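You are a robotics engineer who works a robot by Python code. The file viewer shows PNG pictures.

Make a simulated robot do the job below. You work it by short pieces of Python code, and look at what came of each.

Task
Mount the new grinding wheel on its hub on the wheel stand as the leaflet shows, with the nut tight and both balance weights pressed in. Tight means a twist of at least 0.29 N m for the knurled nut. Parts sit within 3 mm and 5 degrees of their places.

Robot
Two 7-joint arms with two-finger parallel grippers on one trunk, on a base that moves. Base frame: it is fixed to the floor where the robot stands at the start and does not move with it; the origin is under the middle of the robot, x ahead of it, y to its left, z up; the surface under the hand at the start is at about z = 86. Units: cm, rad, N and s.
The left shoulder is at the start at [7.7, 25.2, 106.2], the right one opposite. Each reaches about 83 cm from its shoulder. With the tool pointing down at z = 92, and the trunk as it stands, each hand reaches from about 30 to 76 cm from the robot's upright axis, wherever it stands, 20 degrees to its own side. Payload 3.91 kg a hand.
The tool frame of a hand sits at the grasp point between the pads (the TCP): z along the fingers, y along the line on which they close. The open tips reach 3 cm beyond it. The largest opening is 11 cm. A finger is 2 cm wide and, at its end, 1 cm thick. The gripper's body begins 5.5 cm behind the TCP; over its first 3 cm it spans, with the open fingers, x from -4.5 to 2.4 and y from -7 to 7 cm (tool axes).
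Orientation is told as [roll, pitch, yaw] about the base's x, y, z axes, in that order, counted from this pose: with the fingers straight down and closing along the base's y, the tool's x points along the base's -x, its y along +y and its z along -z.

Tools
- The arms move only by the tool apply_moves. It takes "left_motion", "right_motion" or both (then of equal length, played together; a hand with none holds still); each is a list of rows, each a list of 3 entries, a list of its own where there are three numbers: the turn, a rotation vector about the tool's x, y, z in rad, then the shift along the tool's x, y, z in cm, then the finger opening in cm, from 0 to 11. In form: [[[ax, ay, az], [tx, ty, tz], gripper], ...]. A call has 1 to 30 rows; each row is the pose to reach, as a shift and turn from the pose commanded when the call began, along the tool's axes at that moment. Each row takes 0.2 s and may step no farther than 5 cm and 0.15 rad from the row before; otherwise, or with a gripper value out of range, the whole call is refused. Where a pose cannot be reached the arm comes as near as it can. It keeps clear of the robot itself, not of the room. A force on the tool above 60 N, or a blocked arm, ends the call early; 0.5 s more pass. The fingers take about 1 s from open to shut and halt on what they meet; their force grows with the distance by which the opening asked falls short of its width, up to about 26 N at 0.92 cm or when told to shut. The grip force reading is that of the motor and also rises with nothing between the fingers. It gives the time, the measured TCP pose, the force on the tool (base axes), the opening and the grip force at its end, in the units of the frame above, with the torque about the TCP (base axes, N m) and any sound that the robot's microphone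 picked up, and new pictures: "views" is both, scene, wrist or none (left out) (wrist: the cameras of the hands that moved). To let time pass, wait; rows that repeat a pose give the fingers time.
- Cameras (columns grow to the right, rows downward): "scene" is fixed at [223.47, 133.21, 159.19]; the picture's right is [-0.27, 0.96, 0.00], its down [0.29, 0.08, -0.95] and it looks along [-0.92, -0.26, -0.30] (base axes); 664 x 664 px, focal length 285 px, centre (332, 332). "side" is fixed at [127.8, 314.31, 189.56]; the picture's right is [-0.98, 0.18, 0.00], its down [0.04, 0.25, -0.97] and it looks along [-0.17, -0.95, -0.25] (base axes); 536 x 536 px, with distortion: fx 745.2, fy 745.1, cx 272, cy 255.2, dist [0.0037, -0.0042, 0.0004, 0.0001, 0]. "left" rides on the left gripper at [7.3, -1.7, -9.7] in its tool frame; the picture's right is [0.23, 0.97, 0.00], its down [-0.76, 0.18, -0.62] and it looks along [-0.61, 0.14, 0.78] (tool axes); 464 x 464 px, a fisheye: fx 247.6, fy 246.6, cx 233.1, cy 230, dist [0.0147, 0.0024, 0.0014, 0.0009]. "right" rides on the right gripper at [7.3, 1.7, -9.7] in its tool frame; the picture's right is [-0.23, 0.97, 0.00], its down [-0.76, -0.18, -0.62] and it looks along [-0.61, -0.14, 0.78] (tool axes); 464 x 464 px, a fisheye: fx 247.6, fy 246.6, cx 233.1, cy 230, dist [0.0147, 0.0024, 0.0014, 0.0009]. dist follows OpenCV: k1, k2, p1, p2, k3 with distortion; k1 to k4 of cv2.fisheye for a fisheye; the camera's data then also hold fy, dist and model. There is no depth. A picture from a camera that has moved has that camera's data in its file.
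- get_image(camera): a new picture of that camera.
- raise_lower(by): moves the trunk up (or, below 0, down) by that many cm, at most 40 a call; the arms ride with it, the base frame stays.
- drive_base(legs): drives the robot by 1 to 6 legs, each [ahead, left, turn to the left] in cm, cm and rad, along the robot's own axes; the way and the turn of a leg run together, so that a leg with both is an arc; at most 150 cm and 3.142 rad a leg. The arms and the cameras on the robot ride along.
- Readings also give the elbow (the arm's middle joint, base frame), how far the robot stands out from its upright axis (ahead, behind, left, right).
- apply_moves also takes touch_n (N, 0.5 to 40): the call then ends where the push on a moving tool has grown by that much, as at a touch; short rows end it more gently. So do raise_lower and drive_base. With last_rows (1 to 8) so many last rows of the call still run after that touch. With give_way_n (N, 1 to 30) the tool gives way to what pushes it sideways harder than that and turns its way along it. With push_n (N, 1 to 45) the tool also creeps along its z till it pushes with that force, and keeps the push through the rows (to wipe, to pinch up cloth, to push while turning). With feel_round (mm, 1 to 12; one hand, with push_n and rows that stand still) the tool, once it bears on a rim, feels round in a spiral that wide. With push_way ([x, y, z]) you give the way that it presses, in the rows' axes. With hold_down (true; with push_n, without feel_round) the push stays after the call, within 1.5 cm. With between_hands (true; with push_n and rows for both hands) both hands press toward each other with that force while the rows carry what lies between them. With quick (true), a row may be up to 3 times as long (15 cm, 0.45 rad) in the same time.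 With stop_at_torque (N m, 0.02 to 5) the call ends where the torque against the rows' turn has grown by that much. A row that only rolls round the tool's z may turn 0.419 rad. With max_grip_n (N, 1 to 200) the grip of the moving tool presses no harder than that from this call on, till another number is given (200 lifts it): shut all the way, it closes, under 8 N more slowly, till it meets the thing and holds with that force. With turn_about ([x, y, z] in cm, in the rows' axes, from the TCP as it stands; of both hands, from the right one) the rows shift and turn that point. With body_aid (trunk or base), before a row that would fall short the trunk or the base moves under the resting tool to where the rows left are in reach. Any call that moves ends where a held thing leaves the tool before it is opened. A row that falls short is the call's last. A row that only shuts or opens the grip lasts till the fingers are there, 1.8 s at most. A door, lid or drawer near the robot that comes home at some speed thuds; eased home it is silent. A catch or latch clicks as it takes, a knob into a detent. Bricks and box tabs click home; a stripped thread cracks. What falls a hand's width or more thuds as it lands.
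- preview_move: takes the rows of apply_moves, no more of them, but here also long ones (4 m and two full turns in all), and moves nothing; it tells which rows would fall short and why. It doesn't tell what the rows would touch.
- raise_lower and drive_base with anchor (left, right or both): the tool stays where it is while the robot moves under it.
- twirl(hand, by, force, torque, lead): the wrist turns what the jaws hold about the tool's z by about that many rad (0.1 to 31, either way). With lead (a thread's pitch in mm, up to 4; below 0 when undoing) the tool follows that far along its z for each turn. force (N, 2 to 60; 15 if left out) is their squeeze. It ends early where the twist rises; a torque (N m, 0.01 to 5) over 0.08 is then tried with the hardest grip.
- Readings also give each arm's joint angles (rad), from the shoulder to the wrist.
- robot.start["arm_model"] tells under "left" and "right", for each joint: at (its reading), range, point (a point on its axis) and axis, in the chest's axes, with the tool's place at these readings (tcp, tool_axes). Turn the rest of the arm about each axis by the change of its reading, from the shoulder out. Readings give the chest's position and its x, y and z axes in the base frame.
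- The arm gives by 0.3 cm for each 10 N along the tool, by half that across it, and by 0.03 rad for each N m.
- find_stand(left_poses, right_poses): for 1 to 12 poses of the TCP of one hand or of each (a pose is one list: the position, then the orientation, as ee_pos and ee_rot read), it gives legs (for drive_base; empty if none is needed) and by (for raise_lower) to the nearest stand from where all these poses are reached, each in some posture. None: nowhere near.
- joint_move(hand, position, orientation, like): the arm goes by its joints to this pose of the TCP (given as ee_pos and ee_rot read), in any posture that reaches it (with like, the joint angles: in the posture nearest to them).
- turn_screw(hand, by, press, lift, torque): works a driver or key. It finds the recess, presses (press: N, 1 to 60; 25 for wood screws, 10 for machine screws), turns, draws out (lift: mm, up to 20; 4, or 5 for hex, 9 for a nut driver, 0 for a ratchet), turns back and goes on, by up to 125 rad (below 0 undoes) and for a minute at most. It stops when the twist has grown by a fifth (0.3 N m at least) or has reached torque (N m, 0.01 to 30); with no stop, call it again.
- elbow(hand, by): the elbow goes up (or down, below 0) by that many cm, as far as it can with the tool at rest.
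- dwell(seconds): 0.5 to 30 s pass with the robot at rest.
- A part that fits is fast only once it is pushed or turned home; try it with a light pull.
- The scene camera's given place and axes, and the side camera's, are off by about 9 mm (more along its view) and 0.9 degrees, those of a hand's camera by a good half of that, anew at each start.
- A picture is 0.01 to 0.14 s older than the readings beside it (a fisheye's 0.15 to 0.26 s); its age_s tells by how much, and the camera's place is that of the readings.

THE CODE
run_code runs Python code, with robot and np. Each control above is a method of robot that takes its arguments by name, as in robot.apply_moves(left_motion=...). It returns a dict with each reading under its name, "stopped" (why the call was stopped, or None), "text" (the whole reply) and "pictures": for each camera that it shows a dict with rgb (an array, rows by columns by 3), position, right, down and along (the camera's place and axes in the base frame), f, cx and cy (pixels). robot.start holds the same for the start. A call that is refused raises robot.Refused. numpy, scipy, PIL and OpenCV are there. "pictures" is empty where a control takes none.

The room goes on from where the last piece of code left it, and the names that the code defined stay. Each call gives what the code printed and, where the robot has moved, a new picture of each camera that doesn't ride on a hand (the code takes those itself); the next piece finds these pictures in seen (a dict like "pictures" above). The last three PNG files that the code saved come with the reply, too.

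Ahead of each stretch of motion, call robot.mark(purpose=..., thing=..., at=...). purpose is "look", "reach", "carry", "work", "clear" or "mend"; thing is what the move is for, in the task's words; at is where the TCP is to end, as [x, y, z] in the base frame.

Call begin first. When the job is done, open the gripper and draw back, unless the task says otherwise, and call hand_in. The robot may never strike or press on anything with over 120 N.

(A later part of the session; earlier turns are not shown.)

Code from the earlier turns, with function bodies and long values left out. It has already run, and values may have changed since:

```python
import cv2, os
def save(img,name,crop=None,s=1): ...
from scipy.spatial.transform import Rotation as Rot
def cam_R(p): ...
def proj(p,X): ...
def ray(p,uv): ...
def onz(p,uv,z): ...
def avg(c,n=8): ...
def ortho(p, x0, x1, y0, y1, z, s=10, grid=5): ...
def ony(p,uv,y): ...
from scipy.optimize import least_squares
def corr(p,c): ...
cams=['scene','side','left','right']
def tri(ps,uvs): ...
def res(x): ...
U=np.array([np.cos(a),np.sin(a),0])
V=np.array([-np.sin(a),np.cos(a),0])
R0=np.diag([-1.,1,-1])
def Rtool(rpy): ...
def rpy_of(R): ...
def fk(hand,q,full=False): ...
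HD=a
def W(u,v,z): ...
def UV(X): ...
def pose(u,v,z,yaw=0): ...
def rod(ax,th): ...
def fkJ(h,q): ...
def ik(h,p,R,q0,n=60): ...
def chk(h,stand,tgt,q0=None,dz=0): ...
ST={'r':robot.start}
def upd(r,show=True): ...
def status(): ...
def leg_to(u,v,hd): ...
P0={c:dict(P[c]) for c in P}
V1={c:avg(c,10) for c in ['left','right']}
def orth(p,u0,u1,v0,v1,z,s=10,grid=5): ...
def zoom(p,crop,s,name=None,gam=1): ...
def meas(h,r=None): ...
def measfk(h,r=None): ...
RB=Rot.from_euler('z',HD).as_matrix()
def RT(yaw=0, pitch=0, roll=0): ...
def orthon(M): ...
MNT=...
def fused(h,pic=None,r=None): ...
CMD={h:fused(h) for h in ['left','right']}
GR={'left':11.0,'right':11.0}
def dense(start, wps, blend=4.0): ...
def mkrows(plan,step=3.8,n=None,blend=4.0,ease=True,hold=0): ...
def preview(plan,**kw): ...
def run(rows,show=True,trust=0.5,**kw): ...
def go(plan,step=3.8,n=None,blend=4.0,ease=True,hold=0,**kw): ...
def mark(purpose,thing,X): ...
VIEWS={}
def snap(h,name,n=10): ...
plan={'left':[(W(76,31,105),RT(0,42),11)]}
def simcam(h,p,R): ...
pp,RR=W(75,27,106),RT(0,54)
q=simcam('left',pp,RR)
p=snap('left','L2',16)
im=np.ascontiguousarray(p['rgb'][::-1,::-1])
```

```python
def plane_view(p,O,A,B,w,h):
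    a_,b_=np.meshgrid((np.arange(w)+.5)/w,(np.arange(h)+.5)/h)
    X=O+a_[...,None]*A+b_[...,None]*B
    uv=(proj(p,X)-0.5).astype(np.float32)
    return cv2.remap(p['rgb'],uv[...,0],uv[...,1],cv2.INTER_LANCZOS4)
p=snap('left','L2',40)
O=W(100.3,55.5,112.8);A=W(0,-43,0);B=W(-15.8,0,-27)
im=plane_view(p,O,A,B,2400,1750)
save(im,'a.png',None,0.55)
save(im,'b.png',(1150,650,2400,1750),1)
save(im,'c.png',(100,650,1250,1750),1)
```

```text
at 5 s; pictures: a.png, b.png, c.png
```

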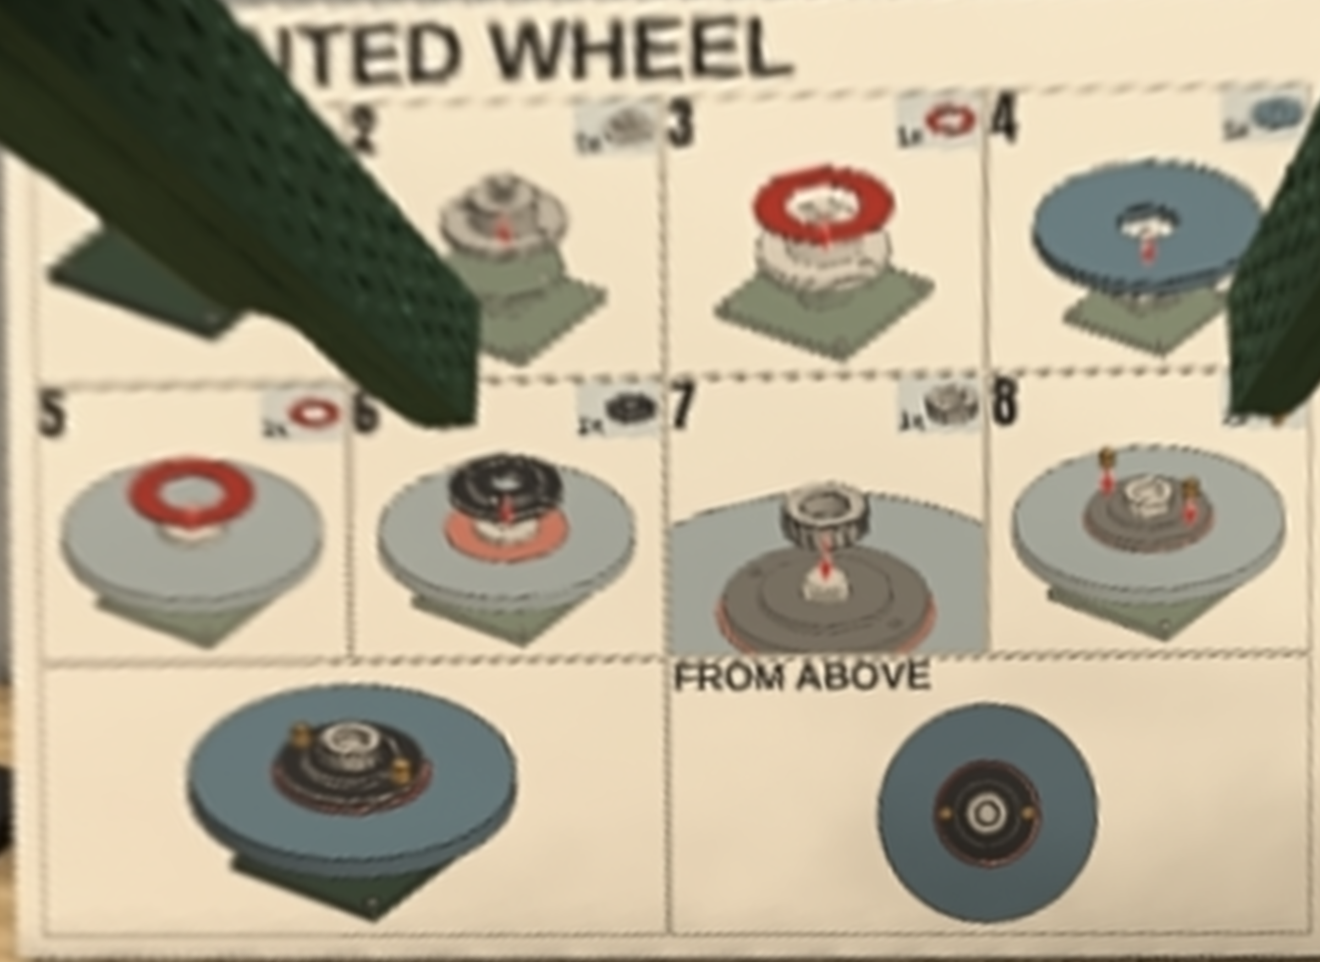

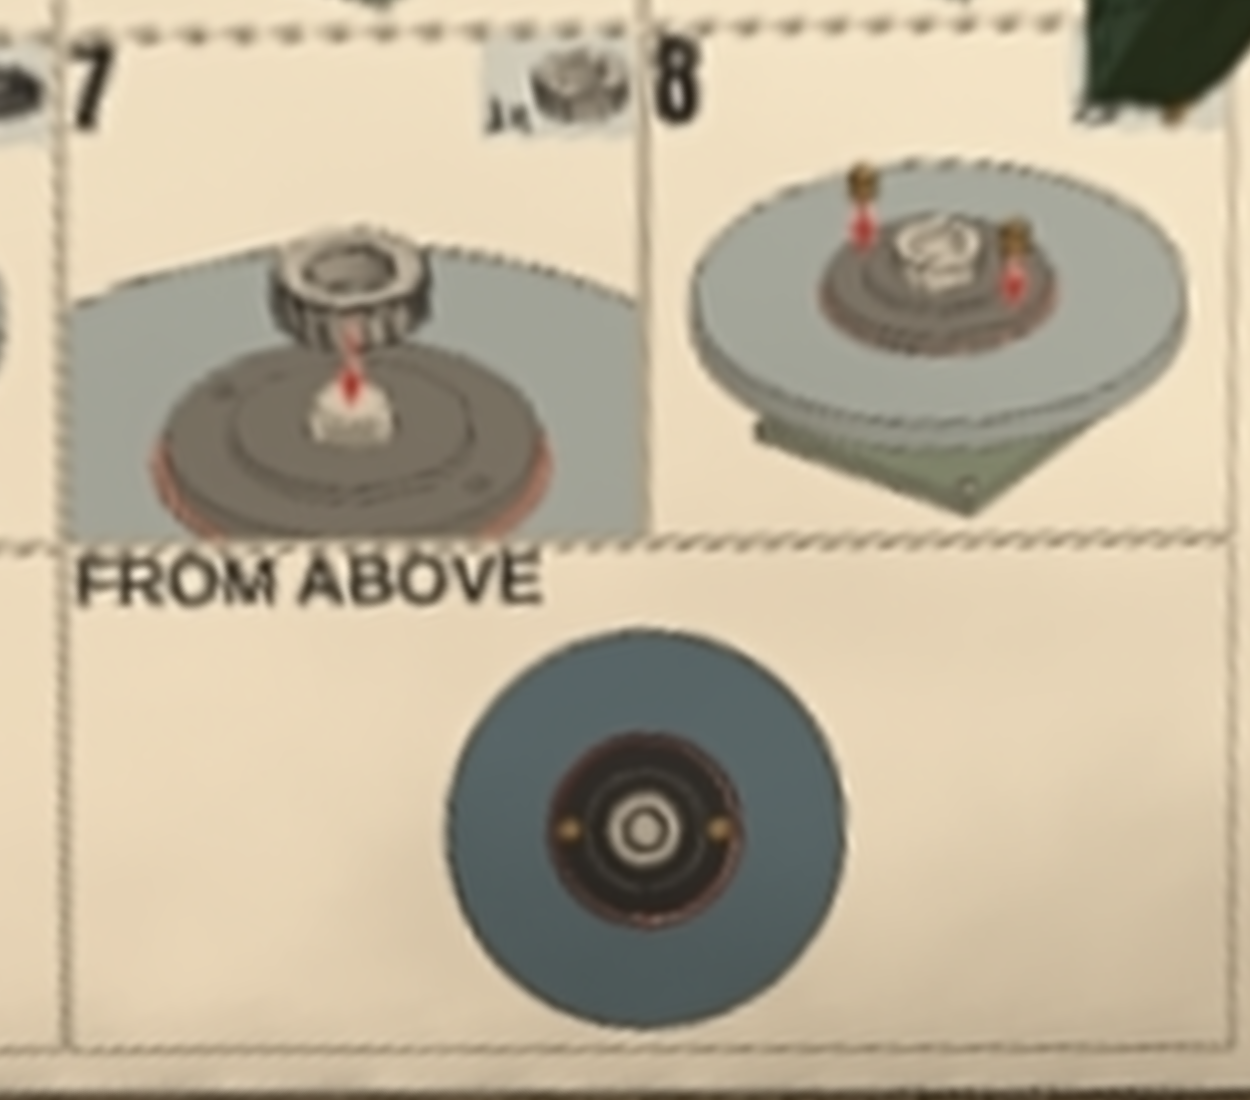

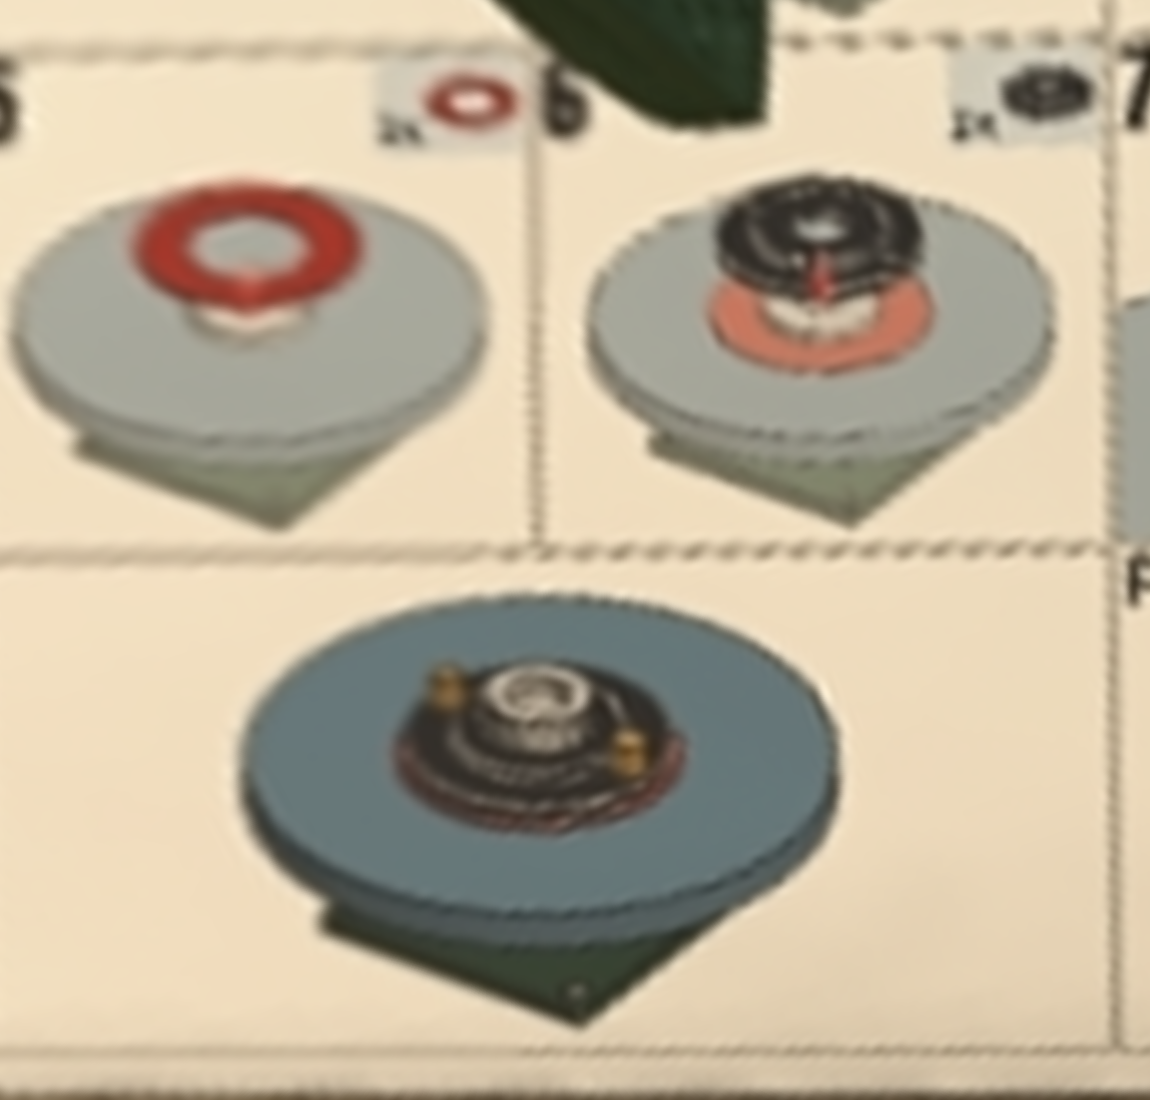

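```python
pp,RR=W(55,44,98),RT(20,0)
plan={'left':[(W(60,41,103),RT(14,12),11),(pp,RR,11)]}
preview(plan)
mark('reach','hub',W(55,44,90.4))
go(plan)
p=snap('left','L3',16)
save(p['rgb'],'a.png',None,2.4)
```

```text
every row is in reach
t 7.4 stopped: None
  left uvz [55.096 44.209 98.06 ] rpy [ 0.115 -0.286 19.892] w 11.0 gf 0.0 F [-0.313  0.39  -0.4  ] T [-0.017 -0.027  0.03 ] q [ 2.229  1.531 -1.29   2.222 -1.339  1.866 -2.086]
  right uvz [ 56.093 -47.902 107.44 ] rpy [0.    0.    0.813] w 11.0 gf 0.0 F [-0.781  0.014  0.6  ] T [ 0.013 -0.016 -0.01 ] q [ 0.922  2.115 -0.161  1.887  2.129 -1.627  0.188]
  base uv [20.124  2.771] hd 1.0 chest z 107.32
  > left joints allow a turn about the tool's z of: [0.873, -5.061]
   left fused [55.023 44.175 98.064] minus aim [0.023 0.175 0.064] rot deg [ 0.276 -0.199 -0.098]
at 7 s; pictures: scene, side, a.png
```

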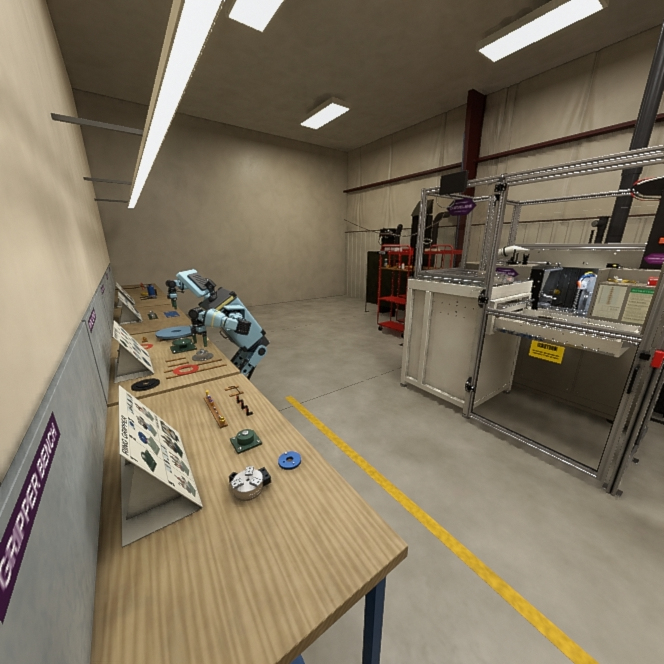

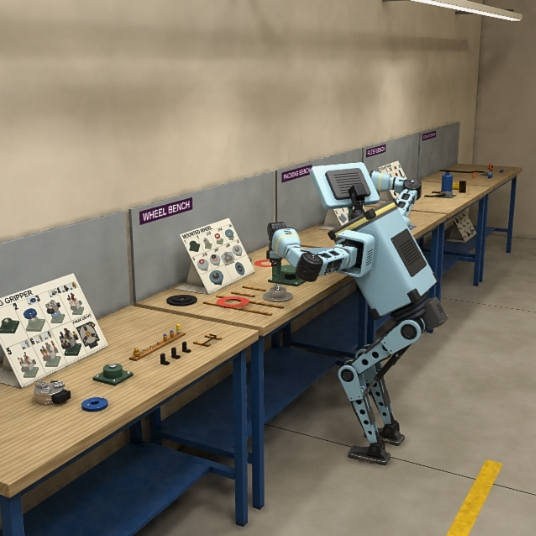

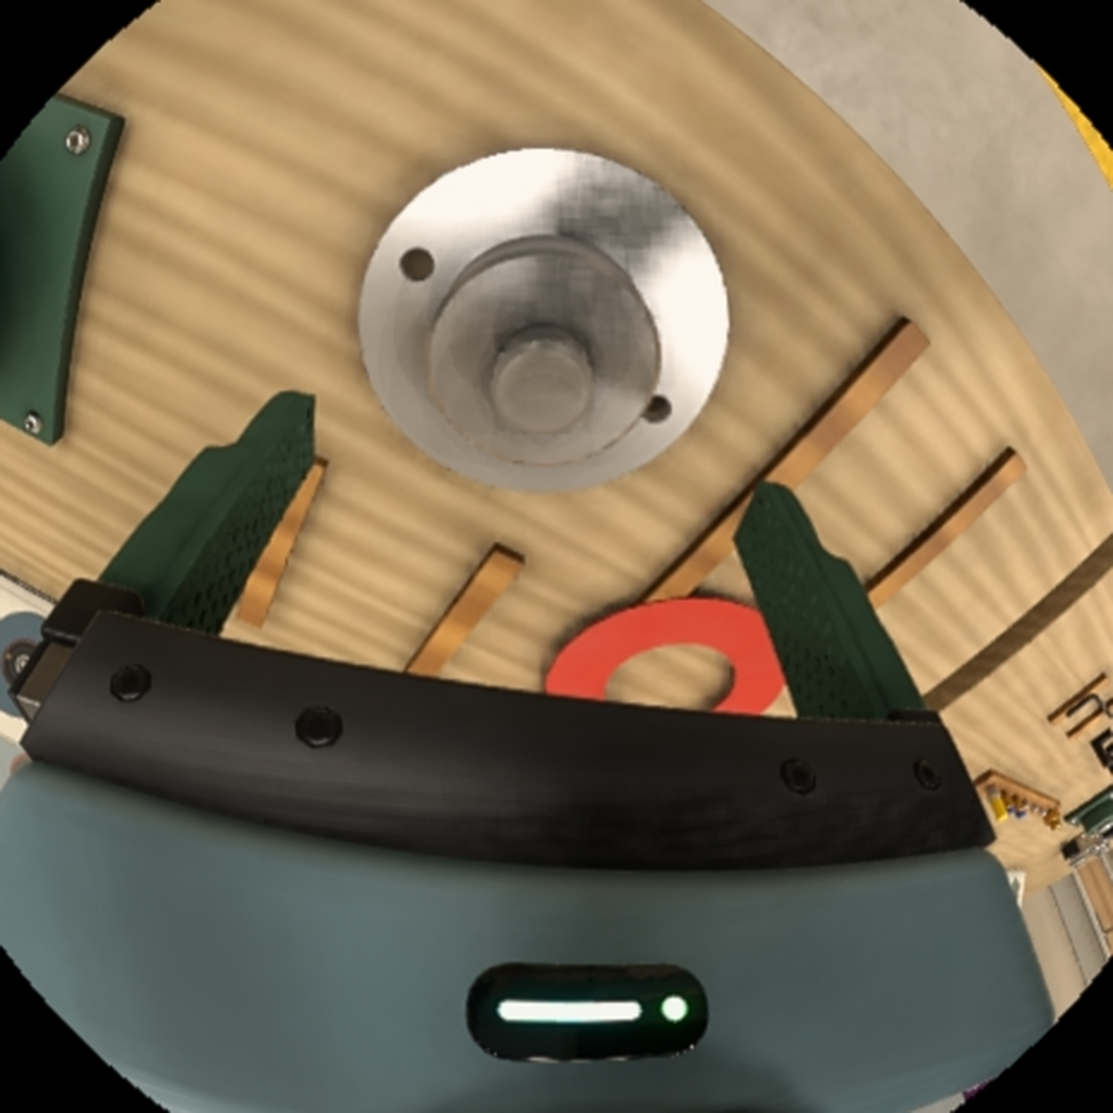

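```python
zoom(VIEWS['L3'],(140,50,320,220),6,'a.png')
a_=zoom(VIEWS['L3'],(0,30,70,200),6); b_=zoom(VIEWS['L3'],(85,100,235,270),6)
save(np.hstack([a_,b_]),'b.png')
zoom(VIEWS['L3'],(215,120,440,310),5.5,'c.png')
```

```text
at 7 s; pictures: a.png, b.png, c.png
```

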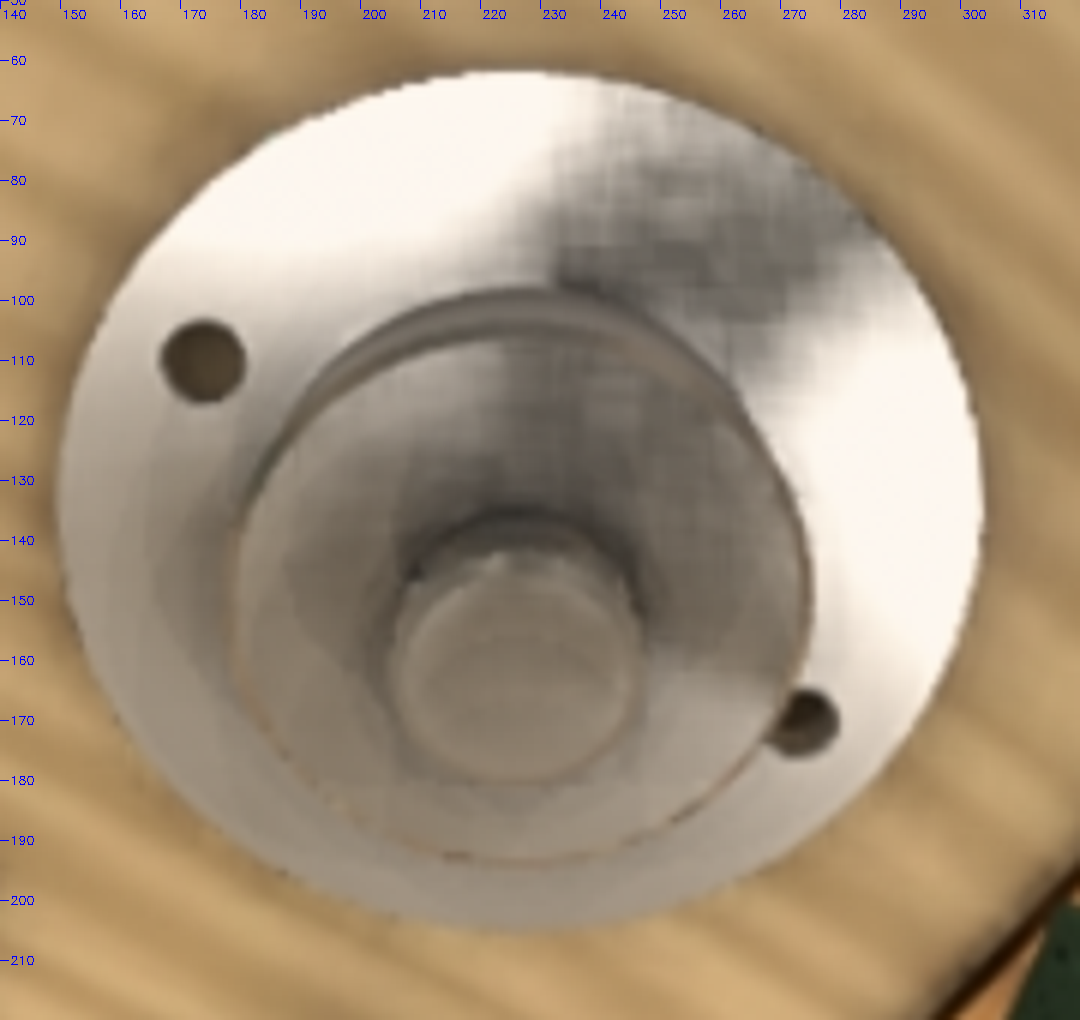

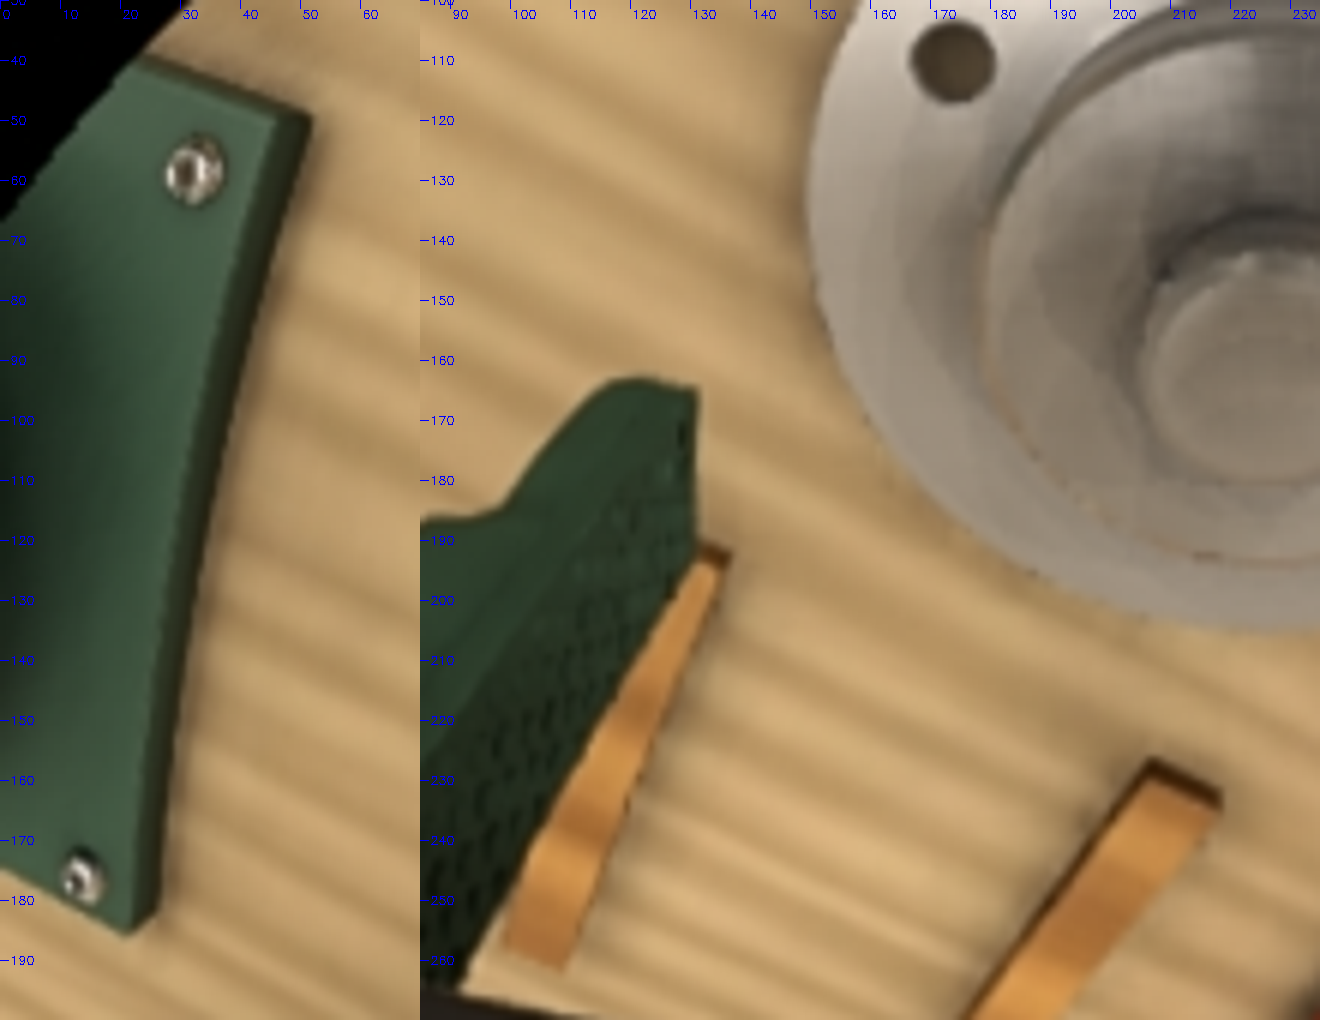

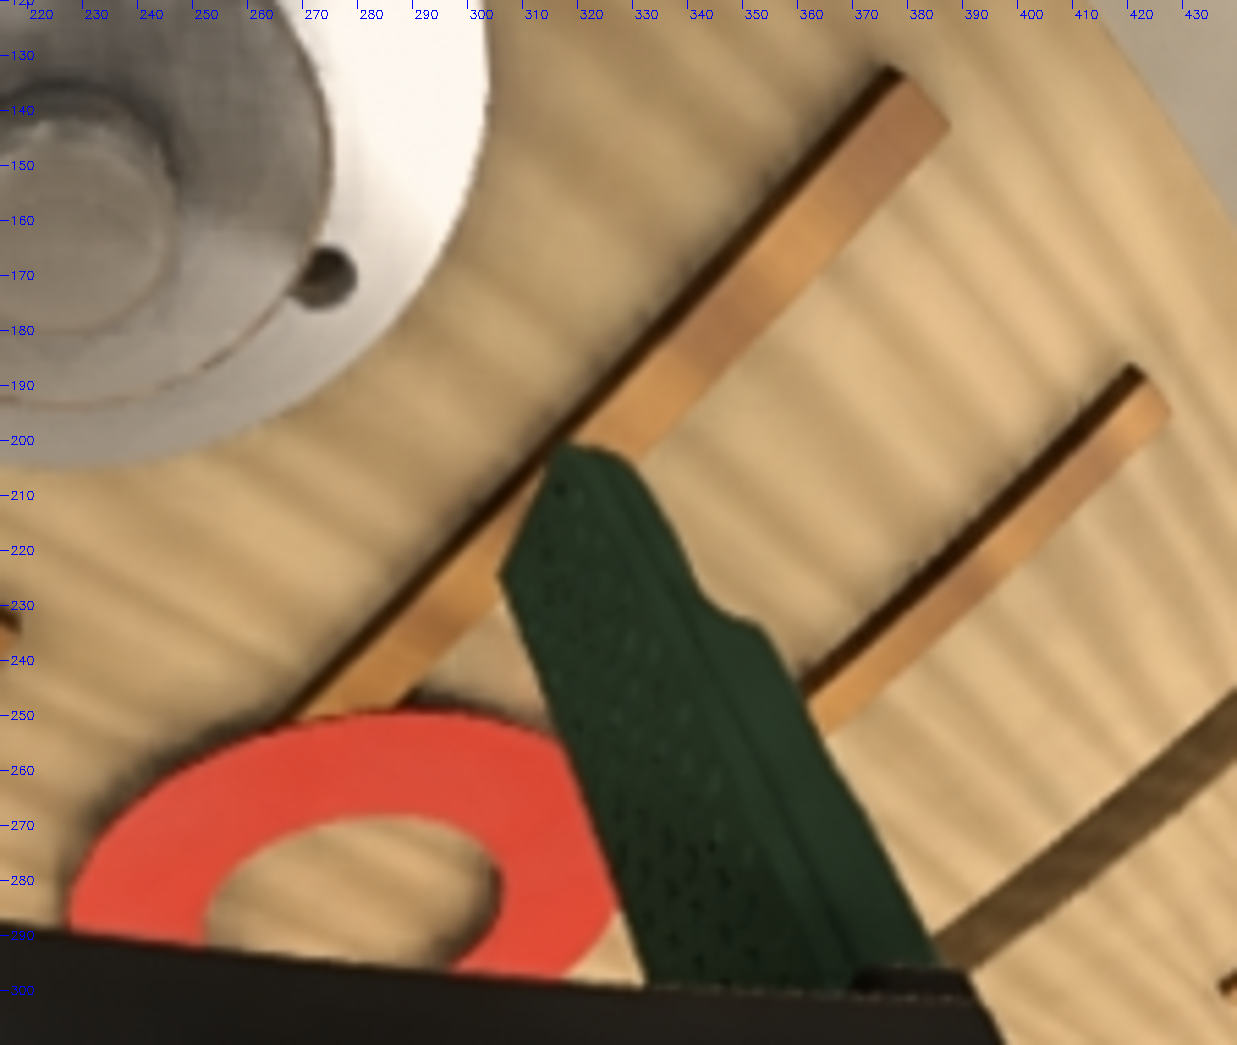

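```python
a_=zoom(VIEWS['L2'],(0,0,140,130),6); b_=zoom(VIEWS['L2'],(370,0,464,180),6)
save(a_,'a.png');save(b_,'b.png')
zoom(VIEWS['R1'],(325,25,464,300),4.5,'c.png')
```

```text
at 7 s; pictures: a.png, b.png, c.png
```

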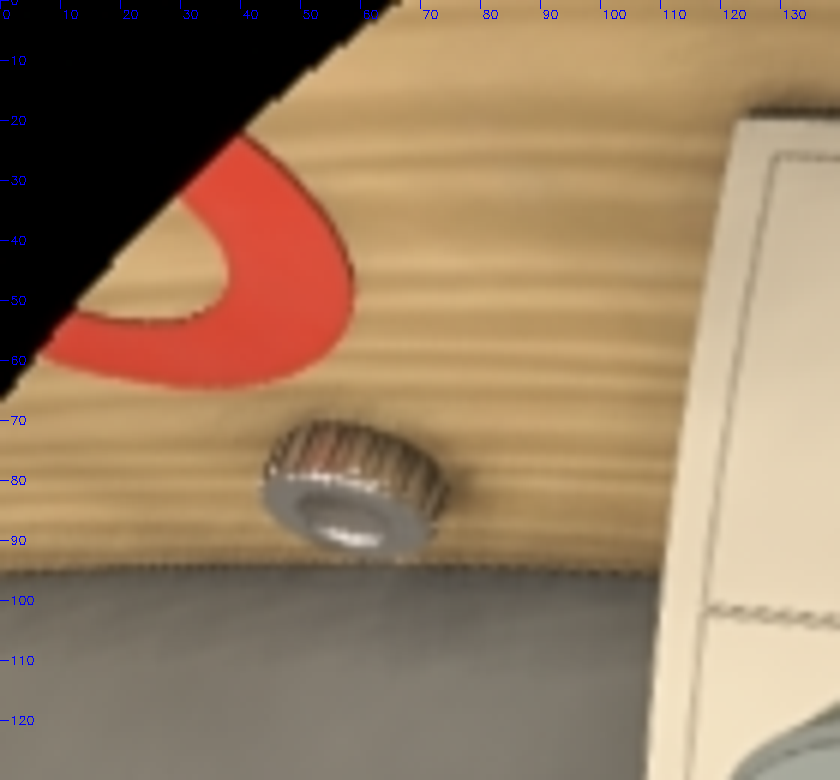

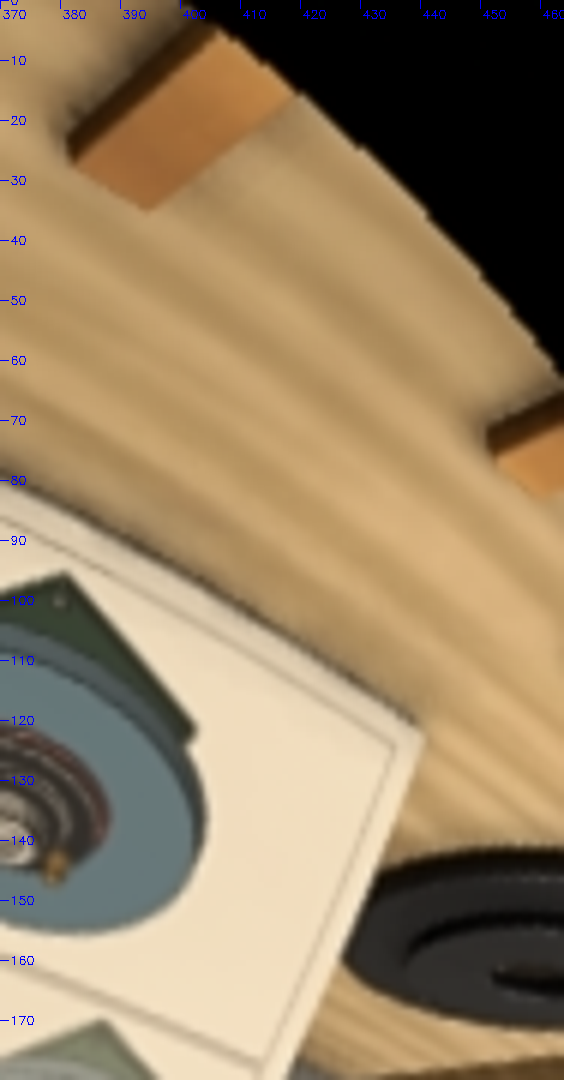

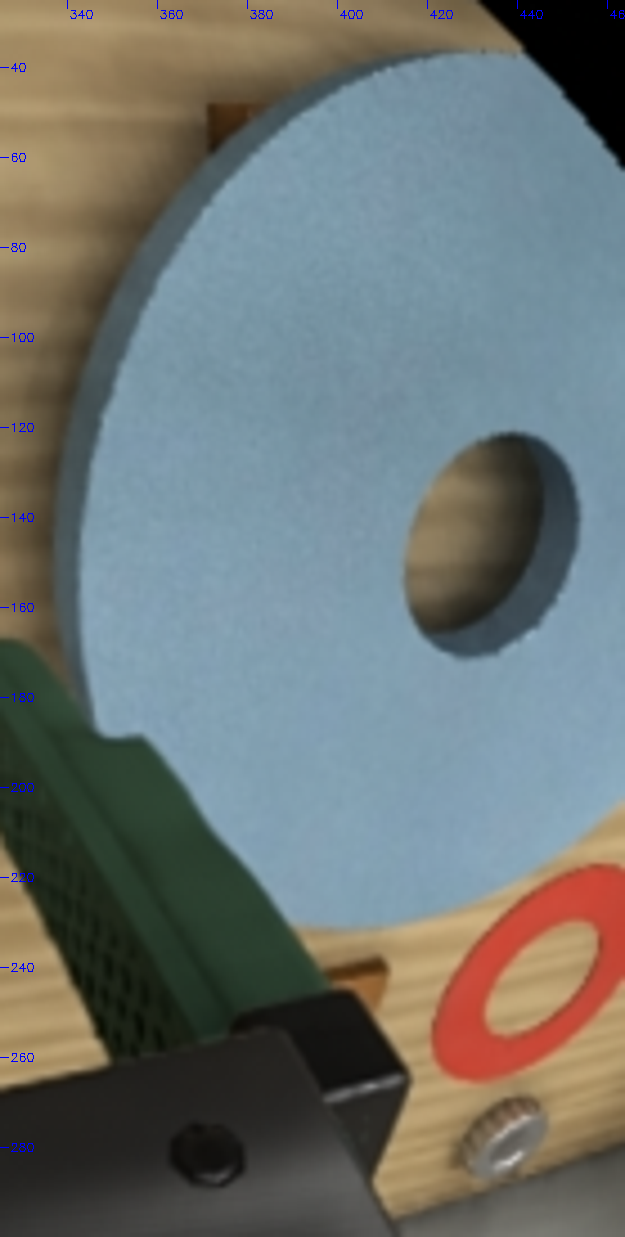

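```python
OBS={
'S1':{'R0':(397.8,194.2),'side':(309.1,275.5),'L1':(183,68.3)},
'S2':{'R0':(433.8,223.7),'L0':(37.6,202),'side':(296.2,282.9),'scene':(195.3,347.8),'L1':(297.2,97),'L3':(31,58.8)},
'S3':{'L0':(20,238.6),'side':(271.1,279.3),'scene':(174.3,351.7),'L1':(262.9,190.8),'L3':(12.8,177)},
'pin1':{'L0':(6.6,234.4),'R0':(419.5,263.7),'side':(285.5,269.5),'scene':(183.7,342.2),'L1':(274.3,158.7)},
'pin2':{'side':(295.5,264.8),'scene':(181.3,338.5),'L1':(177.6,137.2)},
'C2':{'L1':(307,90.5),'L3':(46.3,49.7),'L0':(46,200.5),'R0':(438.8,220.8)},
'C3':{'L1':(268,197.7),'L3':(21.3,186),'L0':(23.3,243)},
'hh':{'L0':(102,248.4),'R0':(460,242.5),'L1':(390.5,128.7),'L3':(173.9,110.1)},
'hh2':{'L3':(273.3,170.4)},
'r4nl':{'L1':(361.6,185),'L3':(135.8,195),'R0':(432.2,270.8)},
'r4fl':{'L3':(109,262.3),'L2':(394.5,35.5)},
'r4fr':{'L3':(98.5,257.3),'L2':(381.7,27.3)},
'r3nl':{'L1':(403.7,200.8),'L3':(218.3,235.3),'R0':(445.8,279.3)},
'r3nr':{'L1':(397.8,198.3),'L3':(207.5,229.5)},
'r3fr':{'L1':(365,249.3),'L2':(452,76.3)},
'r3fl':{'L1':(370,251.2),'L2':(460,83.3)},
'r1nl':{'L0':(204.2,279),'L3':(387.8,143)},
'r1nr':{'L0':(200.4,275.8),'L3':(379.3,133.7)},
'lfbr':{'L1':(177.3,250.7),'L2':(122.8,20),'side':(574/5+140,358/5+200)},
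'lfbl':{'L2':(440.7,123),'side':(343/5+140,468/5+200),'scene':(325/6+100,558/6+280)},
'lfnut':{'L1':(235,285.2),'L2':(464-599/2.4,464-945/2.4)},
'nuttop':{'L2':(57.5,85.6),'R1':(437.8,280)},
'w1':{'R0':(159,257.6),'L1':(17,222.3)},
}
TIP={'left':{(1,-1):(131.3,164.7),(-1,-1):(131,193),(1,1):(316,200.5),(-1,1):(305.5,224.7)},
     'right':{(1,-1):(140.2,206.2),(-1,-1):(151.5,229),(1,1):(315.3,169.3),(-1,1):(316.6,196)}}
CAL={c:np.zeros(6) for c in cams}; VD={}
def camof(name,cal=None,vd=None):
    v=VIEWS[name]; cal=CAL if cal is None else cal; d=(VD if vd is None else vd).get(name)
    q=corr(v,cal[v['cam']])
    if d is not None:
        dR=cv2.Rodrigues(np.array(d[:3]))[0]
        q['position']=v['tcp']+dR@(q['position']-v['tcp'])+d[3:]
        q['right'],q['down'],q['along']=cam_R(q)@dR.T
    return q
def toolcam(h,cal=None):
    cal=CAL if cal is None else cal
    q={k:VIEWS[h[0].upper()+'0'][k] for k in ['f','fy','cx','cy','dist','model']}
    q['position']=MNT[h][0];q['right'],q['down'],q['along']=MNT[h][1]
    return corr(q,cal[h])
# circles: (centre name, z name, r name); PAR holds values
PAR={};PRI={};EDG={}
def circ_pts(c,ang,par=None):
    par=par or PAR
    cu,cv_,z,r=par[c[0]+'u'],par[c[0]+'v'],par[c[1]],par[c[2]]
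    ang=np.radians(ang)
    return (cu+r*np.cos(ang))[:,None]*U+(cv_+r*np.sin(ang))[:,None]*V+np.array([0,0,z])
from scipy.ndimage import map_coordinates, gaussian_filter1d
def find_edges(q,X,X2,rng=3,thr=4,chan=None):
    uv=proj(q,X);t=proj(q,X2)-uv;t/=np.linalg.norm(t,axis=1)[:,None];n=np.c_[t[:,1],-t[:,0]]
    ss=np.arange(-rng-1,rng+1.01,0.2);im=q['rgb'].astype(float);out=[]
    H=im.shape[0]
    for p_,n_,t_ in zip(uv,n,t):
        if min(p_)<rng+2 or max(p_)>H-rng-2: continue
        if q.get('model')=='fisheye' and np.hypot(p_[0]-233,p_[1]-230)>278: continue
        pr=0
        for o in (-1,0,1):
            S=p_+ss[:,None]*n_+o*t_-0.5
            pr=pr+np.stack([map_coordinates(im[...,k],[S[:,1],S[:,0]],order=1) for k in range(3)],1)/3
        if chan is not None: pr=(pr@np.array(chan))[:,None]
        g=np.linalg.norm(gaussian_filter1d(pr,3,axis=0,order=1),axis=1)/0.2
        i=np.argmax(g[5:-5])+5
        if g[i]<thr or i in (5,len(g)-6): continue
        d=(g[i-1]-g[i+1])/(2*(g[i-1]-2*g[i]+g[i+1]))
        out.append(p_+(ss[i]+d*0.2)*n_)
    return np.array(out).reshape(-1,2)
def add_edges(view,c,ranges,rng=3,thr=4,stepd=6,chan=None):
    ang=np.concatenate([np.arange(a0,a1,stepd) for a0,a1 in ranges]).astype(float)
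    EDG[(view,c)]=find_edges(camof(view),circ_pts(c,ang),circ_pts(c,ang+0.5),rng,thr,chan)
def circ_res(q,c,uv,par):
    X=onz(q,uv,par[c[1]]);Y=UV(X)
    ang=np.degrees(np.arctan2(Y[:,1]-par[c[0]+'v'],Y[:,0]-par[c[0]+'u']))
    a_=proj(q,circ_pts(c,ang,par));t=proj(q,circ_pts(c,ang+0.5,par))-a_;t/=np.linalg.norm(t,axis=1)[:,None]
    d=uv-a_;return d[:,0]*t[:,1]-d[:,1]*t[:,0]
PTS={}
def BA(verbose=True):
    pn=[n for n in OBS if len(OBS[n])>1]
    for n in pn:
        if n not in PTS: PTS[n]=tri([camof(v) for v in OBS[n]],list(OBS[n].values()))
    used=sorted({v for n in pn for v in OBS[n]}|{v for v,c in EDG})
    hv=[v for v in used if 'tcp' in VIEWS[v]]
    ks=sorted({k for v,c in EDG for k in (c[0]+'u',c[0]+'v',c[1],c[2])}|{'tipw','tipz','tipy'})
    x0=np.r_[np.concatenate([CAL[c] for c in cams]),np.concatenate([VD.get(v,np.zeros(6)) for v in hv]),np.concatenate([PTS[n] for n in pn]),[PAR[k] for k in ks]]
    def unpack(x):
        cal={c:x[6*i:6*i+6] for i,c in enumerate(cams)};o=24
        vd={v:x[o+6*i:o+6*i+6] for i,v in enumerate(hv)};o+=6*len(hv)
        pts={n:x[o+3*i:o+3*i+3] for i,n in enumerate(pn)};o+=3*len(pn)
        return cal,vd,pts,dict(zip(ks,x[o:]))
    def f(x,det=False):
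        cal,vd,pts,par=unpack(x);r={}
        Q={v:camof(v,cal,vd) for v in used}
        for v in used:
            ns=[n for n in pn if v in OBS[n]]
            if ns:
                e=(proj(Q[v],np.array([pts[n] for n in ns]))-np.array([OBS[n][v] for n in ns]))/(0.4 if 'tcp' in VIEWS[v] else 0.6)
                for n,e_ in zip(ns,e): r[(n,v)]=e_
        for (v,c),uv in EDG.items():
            if len(uv): r[(c,v)]=circ_res(Q[v],c,uv,par)/(0.3*max(1,np.sqrt(len(uv)/10)))
        for h in TIP:
            X=np.array([[sx*par['tipw'],sy*par['tipy'],par['tipz']] for sx,sy in TIP[h]])
            r[('tip',h)]=((proj(toolcam(h,cal),X)-np.array(list(TIP[h].values())))/0.7).ravel()
        for i,c in enumerate(cams):
            s=1 if i<2 else 0.55
            r[('cal',c)]=np.r_[cal[c][:3]/(0.01*s),cal[c][3:]/(0.6*s)]
        for v in hv: r[('vd',v)]=np.r_[vd[v][:3]/0.0012,vd[v][3:]/0.05]
        for k,(m,s) in PRI.items():
            if k in par: r[('pri',k)]=np.array([(par[k]-m)/s])
        return r if det else np.concatenate(list(r.values()))
    s=least_squares(f,x0,loss='soft_l1',f_scale=1.5,x_scale='jac',max_nfev=25)
    cal,vd,pts,par=unpack(s.x);CAL.update(cal);VD.update(vd);PTS.update(pts);PAR.update(par)
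    sd=unpack(np.sqrt(np.diag(np.linalg.pinv(s.jac.T@s.jac))))
    if verbose:
        print('cost',s.cost,len(s.fun))
        for c in cams: print(c,CAL[c]*[57.3,57.3,57.3,1,1,1],'+-',sd[0][c]*[57.3,57.3,57.3,1,1,1])
        print('big:',[(k,np.round(np.sqrt(np.mean(v**2)),1)) for k,v in f(s.x,True).items() if np.sqrt(np.mean(v**2))>1.5])
        print({k:'%.2f(%.2f)'%(par[k],sd[3][k]) for k in ks})
    return sd
PAR.update(tipw=1.0,tipz=3.0,tipy=5.5);PRI.update(tipw=(1,0.15),tipz=(3,0.1),tipy=(5.5,0.05))
sd=BA()
for n in PTS: print(n,UV(PTS[n]),sd[2][n])
```

```text
cost 30.20035257349552 209
scene [-0.664 -0.544  0.036  0.188 -0.103  0.169] +- [0.28  0.156 0.462 0.603 0.585 0.6  ]
side [ 0.108  0.158 -0.212 -0.064  0.094  0.027] +- [0.099 0.097 0.367 0.591 0.593 0.593]
left [ 0.193 -0.684 -0.679  0.329 -0.095  0.268] +- [0.15  0.109 0.088 0.04  0.072 0.08 ]
right [-0.351 -0.02  -0.108  0.377 -0.15  -0.447] +- [0.216 0.132 0.115 0.048 0.09  0.108]
big: [(('r4nl', 'R0'), np.float64(2.2))]
{'tipw': '0.94(0.02)', 'tipy': '5.54(0.04)', 'tipz': '2.93(0.10)'}
S1 [55.298 10.413 87.229] [0.088 0.07  0.133]
S2 [55.356 24.058 87.236] [0.086 0.065 0.116]
S3 [69.033 23.985 87.219] [0.105 0.087 0.13 ]
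pin1 [62.179 22.462 92.339] [0.095 0.067 0.125]
pin2 [62.126 11.946 92.39 ] [0.101 0.124 0.316]
C2 [54.204 25.15  86.753] [0.086 0.063 0.117]
C3 [70.069 25.124 86.896] [0.109 0.091 0.133]
hh [54.424 38.731 86.811] [0.096 0.063 0.126]
r4nl [64.232 39.005 86.419] [0.119 0.08  0.146]
r4fl [76.429 38.962 86.363] [0.162 0.084 0.17 ]
r4fr [76.331 37.378 86.409] [0.159 0.085 0.171]
r3nl [64.295 48.984 86.507] [0.156 0.077 0.158]
r3nr [64.382 47.645 86.218] [0.162 0.077 0.173]
r3fr [77.515 49.423 84.688] [1.899 0.646 1.558]
r3fl [76.278 48.9   86.561] [1.525 0.565 1.213]
r1nl [45.304 56.853 86.493] [0.127 0.113 0.183]
r1nr [45.272 55.554 86.253] [0.121 0.106 0.174]
lfbr [83.814 13.466 86.742] [0.145 0.213 0.222]
lfbl [84.199 55.383 86.401] [0.256 0.144 0.165]
lfnut [86.242 24.28  90.434] [0.296 0.221 0.26 ]
nuttop [98.897 -2.981 87.687] [0.154 0.198 0.14 ]
w1 [ 84.084 -19.474  87.758] [0.144 0.165 0.192]
at 7 s; pictures: none, as the robot has not moved
```

```python
def overlay(view,crop,s,circs,name=None,pts=()):
    q=camof(view); im=zoom(q,crop,s)
    o=np.array(crop[:2])
    for c in circs:
        uv=(proj(q,circ_pts(c,np.arange(0,360,4.)))-o)*s
        for x,y in uv: cv2.circle(im,(int(x),int(y)),1,(0,255,0),-1)
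        for x,y in (EDG.get((view,c),np.zeros((0,2)))-o)*s: cv2.circle(im,(int(x),int(y)),3,(255,0,255),1)
    for X in pts:
        x,y=(proj(q,X)-o)*s; cv2.drawMarker(im,(int(x),int(y)),(0,255,255),0,10,1)
    if name: save(im,name)
    return im
def fitc(view,uvs,z):
    Y=UV(onz(camof(view),uvs,z))[:,:2]
    A=np.c_[2*Y,np.ones(len(Y))];s=np.linalg.lstsq(A,(Y**2).sum(1),rcond=None)[0]
    r=np.sqrt(s[2]+s[0]**2+s[1]**2);return np.r_[s[:2],r,np.std(np.linalg.norm(Y-s[:2],axis=1))]
print('hub fl',fitc('L3',[(226,61.7),(149.6,133),(304,135),(228,205.5),(165,90),(288,90)],86.8))
print('hole2',UV(onz(camof('L3'),(273.3,170.4),86.81)))
for z in (89,89.5,90): print('spig',z,fitc('L3',[(226,106),(180.3,150),(273.5,147),(227,193),(195,118)],z))
for z in (91.5,92,92.5): print('stud',z,fitc('L3',[(226,147),(208,164),(244.3,163),(226,180)],z))
print('spig L1',[fitc('L1',[(430,126.3),(407,152),(420,172.4),(414,135),(440,152)],z) for z in (89,89.5,90)])
print('plate',[fitc('L1',[(227,84),(166.5,140),(287.3,138),(226,196.7)],z) for z in (91.5,92)])
print('ring1',fitc('L1',[(443,199.7),(456.5,213),(414,255),(402.7,240)],86.6),fitc('L1',[(437,214),(444.8,222),(422,243.8),(416,236)],86.6))
print('wheel',fitc('R0',[(208,6),(85,124),(334,123),(215,242)],90.5),fitc('R0',[(205,108.5),(171.3,139),(238,139),(205,172)],90.5))
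print('wheel R1',fitc('R1',[(430,37),(342.5,160),(405,231.3),(360,86)],90.5),fitc('R1',[(439,121),(453.7,139),(430,171),(415,153)],90.5))
print('ring2',fitc('R1',[(460,217),(421,255),(432,265.3),(435,228)],86.1),fitc('R1',[(453,229.5),(458.5,236),(437,255.5),(432.5,249)],86.1))
```

```text
hub fl [54.519 43.954  6.774  0.014]
hole2 [[54.613 49.099 86.81 ]]
spig 89 [54.732 44.129  3.719  0.025]
spig 89.5 [54.568 44.027  3.618  0.024]
spig 90 [54.403 43.925  3.517  0.024]
stud 91.5 [54.67  44.033  1.268  0.004]
stud 92 [54.481 43.918  1.229  0.004]
stud 92.5 [54.293 43.803  1.189  0.004]
spig L1 [array([54.634, 44.65 ,  3.563,  0.121]), array([54.615, 44.13 ,  3.5  ,  0.119]), array([54.595, 43.609,  3.437,  0.117])]
plate [array([62.203, 17.207,  6.602,  0.011]), array([62.035, 17.17 ,  6.474,  0.011])]
ring1 [67.849 61.16   7.275  0.004] [67.874 61.169  3.919  0.019]
wheel [ 61.025 -19.794  14.853   0.021] [ 61.03  -19.805   3.798   0.025]
wheel R1 [ 60.979 -20.076  14.882   0.047] [ 60.93  -19.96    3.793   0.002]
ring2 [86.436 -5.128  7.256  0.226] [86.719 -4.755  3.951  0.04 ]
at 7 s; pictures: none, as the robot has not moved
```

```python
PAR.update(hubu=54.52,hubv=43.95,hubz1=86.8,hubr1=6.77,hubz2=89.6,hubr2=3.6,hubz3=91.9,hubr3=1.235,hubz0=86.8,hubr0=3.72,
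 stu=62.15,stv=17.2,stz=91.7,str=6.55,r1u=67.86,r1v=61.16,r1z=86.6,ro=7.26,ri=3.92,r2u=86.6,r2v=-4.8,r2z=86.1,
 whu=61.0,whv=-19.9,whz=90.5,whr=14.86,whb=3.8,whz0=88.2)
HF=('hub','hubz1','hubr1');HS=('hub','hubz2','hubr2');HT=('hub','hubz3','hubr3');HB=('hub','hubz1','hubr0')
SP=('st','stz','str');R1O=('r1','r1z','ro');R1I=('r1','r1z','ri');R2O=('r2','r2z','ro');R2I=('r2','r2z','ri')
WO=('wh','whz','whr');WI=('wh','whz','whb');WO0=('wh','whz0','whr');WI0=('wh','whz0','whb')
RED=(1,-1,0)
def alledges():
    add_edges('L3',HF,[(0,360)],2,3)
    add_edges('L1',HF,[(-180,20),(130,180)],1.5,4)
    add_edges('L3',HS,[(150,250)],1.2,3);add_edges('L1',HS,[(-170,-30)],1.5,4)
    add_edges('L3',HB,[(160,230)],1.5,3);add_edges('L1',HB,[(-170,-110)],1.5,4)
    add_edges('L1',SP,[(-35,25)],2,4)
    add_edges('L1',R1O,[(0,360)],2,4,chan=RED);add_edges('L1',R1I,[(0,360)],2,4,chan=RED)
    add_edges('L3',R1O,[(160,270)],2,4,chan=RED);add_edges('L3',R1I,[(90,270)],2,4,chan=RED)
    add_edges('side',R1O,[(0,360)],1.5,4,12,chan=RED)
    add_edges('R0',R2O,[(100,260)],2,4,chan=RED);add_edges('R0',R2I,[(100,260)],2,4,chan=RED)
    add_edges('R1',R2O,[(0,360)],2,4,chan=RED);add_edges('R1',R2I,[(0,360)],2,4,chan=RED)
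    add_edges('L2',R2O,[(0,360)],3,4,chan=RED);add_edges('L2',R2I,[(0,360)],3,4,chan=RED)
    add_edges('R0',WO,[(65,295),(-40,45)],2,4);add_edges('R0',WI,[(0,360)],1.5,4)
    add_edges('R1',WO,[(-160,-70),(0,50)],1.8,4);add_edges('R1',WI,[(0,360)],1.5,4)
    add_edges('R1',WO0,[(-120,-70)],2,4);add_edges('R1',WI0,[(20,130)],2.5,3)
    add_edges('L1',WO,[(0,130)],2.5,4);add_edges('L1',WO0,[(70,120)],2.5,4)
alledges()
sd=BA(False);alledges();sd=BA()
overlay('L3',(140,50,340,310),4,[HF,HS,HB,HT,R1O,R1I],'a.png')
a_=overlay('L1',(360,90,464,270),6,[HF,HS,HB,HT,R1O,R1I]);b_=overlay('L1',(0,20,104,200),6,[WO,WO0]);save(np.hstack([a_,b_]),'b.png')
overlay('R1',(325,25,464,300),4,[WO,WO0,WI,WI0,R2O,R2I],'c.png')
for n in ['pin1','pin2','hh','nuttop','w1']: print(n,UV(PTS[n]),sd[2][n])
```

```text
cost 90.31955273178252 1017
scene [-0.713 -0.548  0.075  0.206 -0.1    0.194] +- [0.283 0.157 0.468 0.607 0.585 0.605]
side [ 0.142  0.157 -0.085  0.04  -0.211  0.149] +- [0.099 0.095 0.262 0.568 0.589 0.583]
left [-0.021 -0.634 -0.658  0.343 -0.016  0.212] +- [0.101 0.085 0.07  0.034 0.065 0.078]
right [-0.488  0.139 -0.109  0.426 -0.08  -0.582] +- [0.109 0.084 0.076 0.035 0.07  0.091]
big: [(('r1nl', 'L0'), np.float64(2.0)), (('r4nl', 'R0'), np.float64(2.2)), ((('hub', 'hubz1', 'hubr0'), 'L3'), np.float64(1.7))]
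{'hubr0': '3.77(0.02)', 'hubr1': '6.76(0.02)', 'hubr2': '3.58(0.02)', 'hubu': '54.50(0.08)', 'hubv': '43.93(0.07)', 'hubz1': '86.78(0.10)', 'hubz2': '89.79(0.10)', 'r1u': '67.68(0.10)', 'r1v': '60.74(0.10)', 'r1z': '86.77(0.11)', 'r2u': '86.66(0.10)', 'r2v': '-4.87(0.05)', 'r2z': '86.10(0.10)', 'ri': '3.82(0.02)', 'ro': '7.18(0.02)', 'str': '6.75(0.34)', 'stu': '62.50(0.34)', 'stv': '17.13(0.08)', 'stz': '90.88(0.03)', 'tipw': '0.95(0.02)', 'tipy': '5.57(0.04)', 'tipz': '2.90(0.10)', 'whb': '3.83(0.01)', 'whr': '14.99(0.02)', 'whu': '60.99(0.07)', 'whv': '-19.86(0.04)', 'whz': '90.44(0.09)', 'whz0': '88.54(0.09)'}
pin1 [62.129 22.41  92.409] [0.092 0.062 0.121]
pin2 [62.077 11.917 92.513] [0.097 0.12  0.311]
hh [54.387 38.682 86.824] [0.089 0.06  0.117]
nuttop [98.848 -3.122 87.551] [0.132 0.135 0.132]
w1 [ 84.119 -19.56   87.771] [0.121 0.134 0.156]
at 7 s; pictures: a.png, b.png, c.png
```

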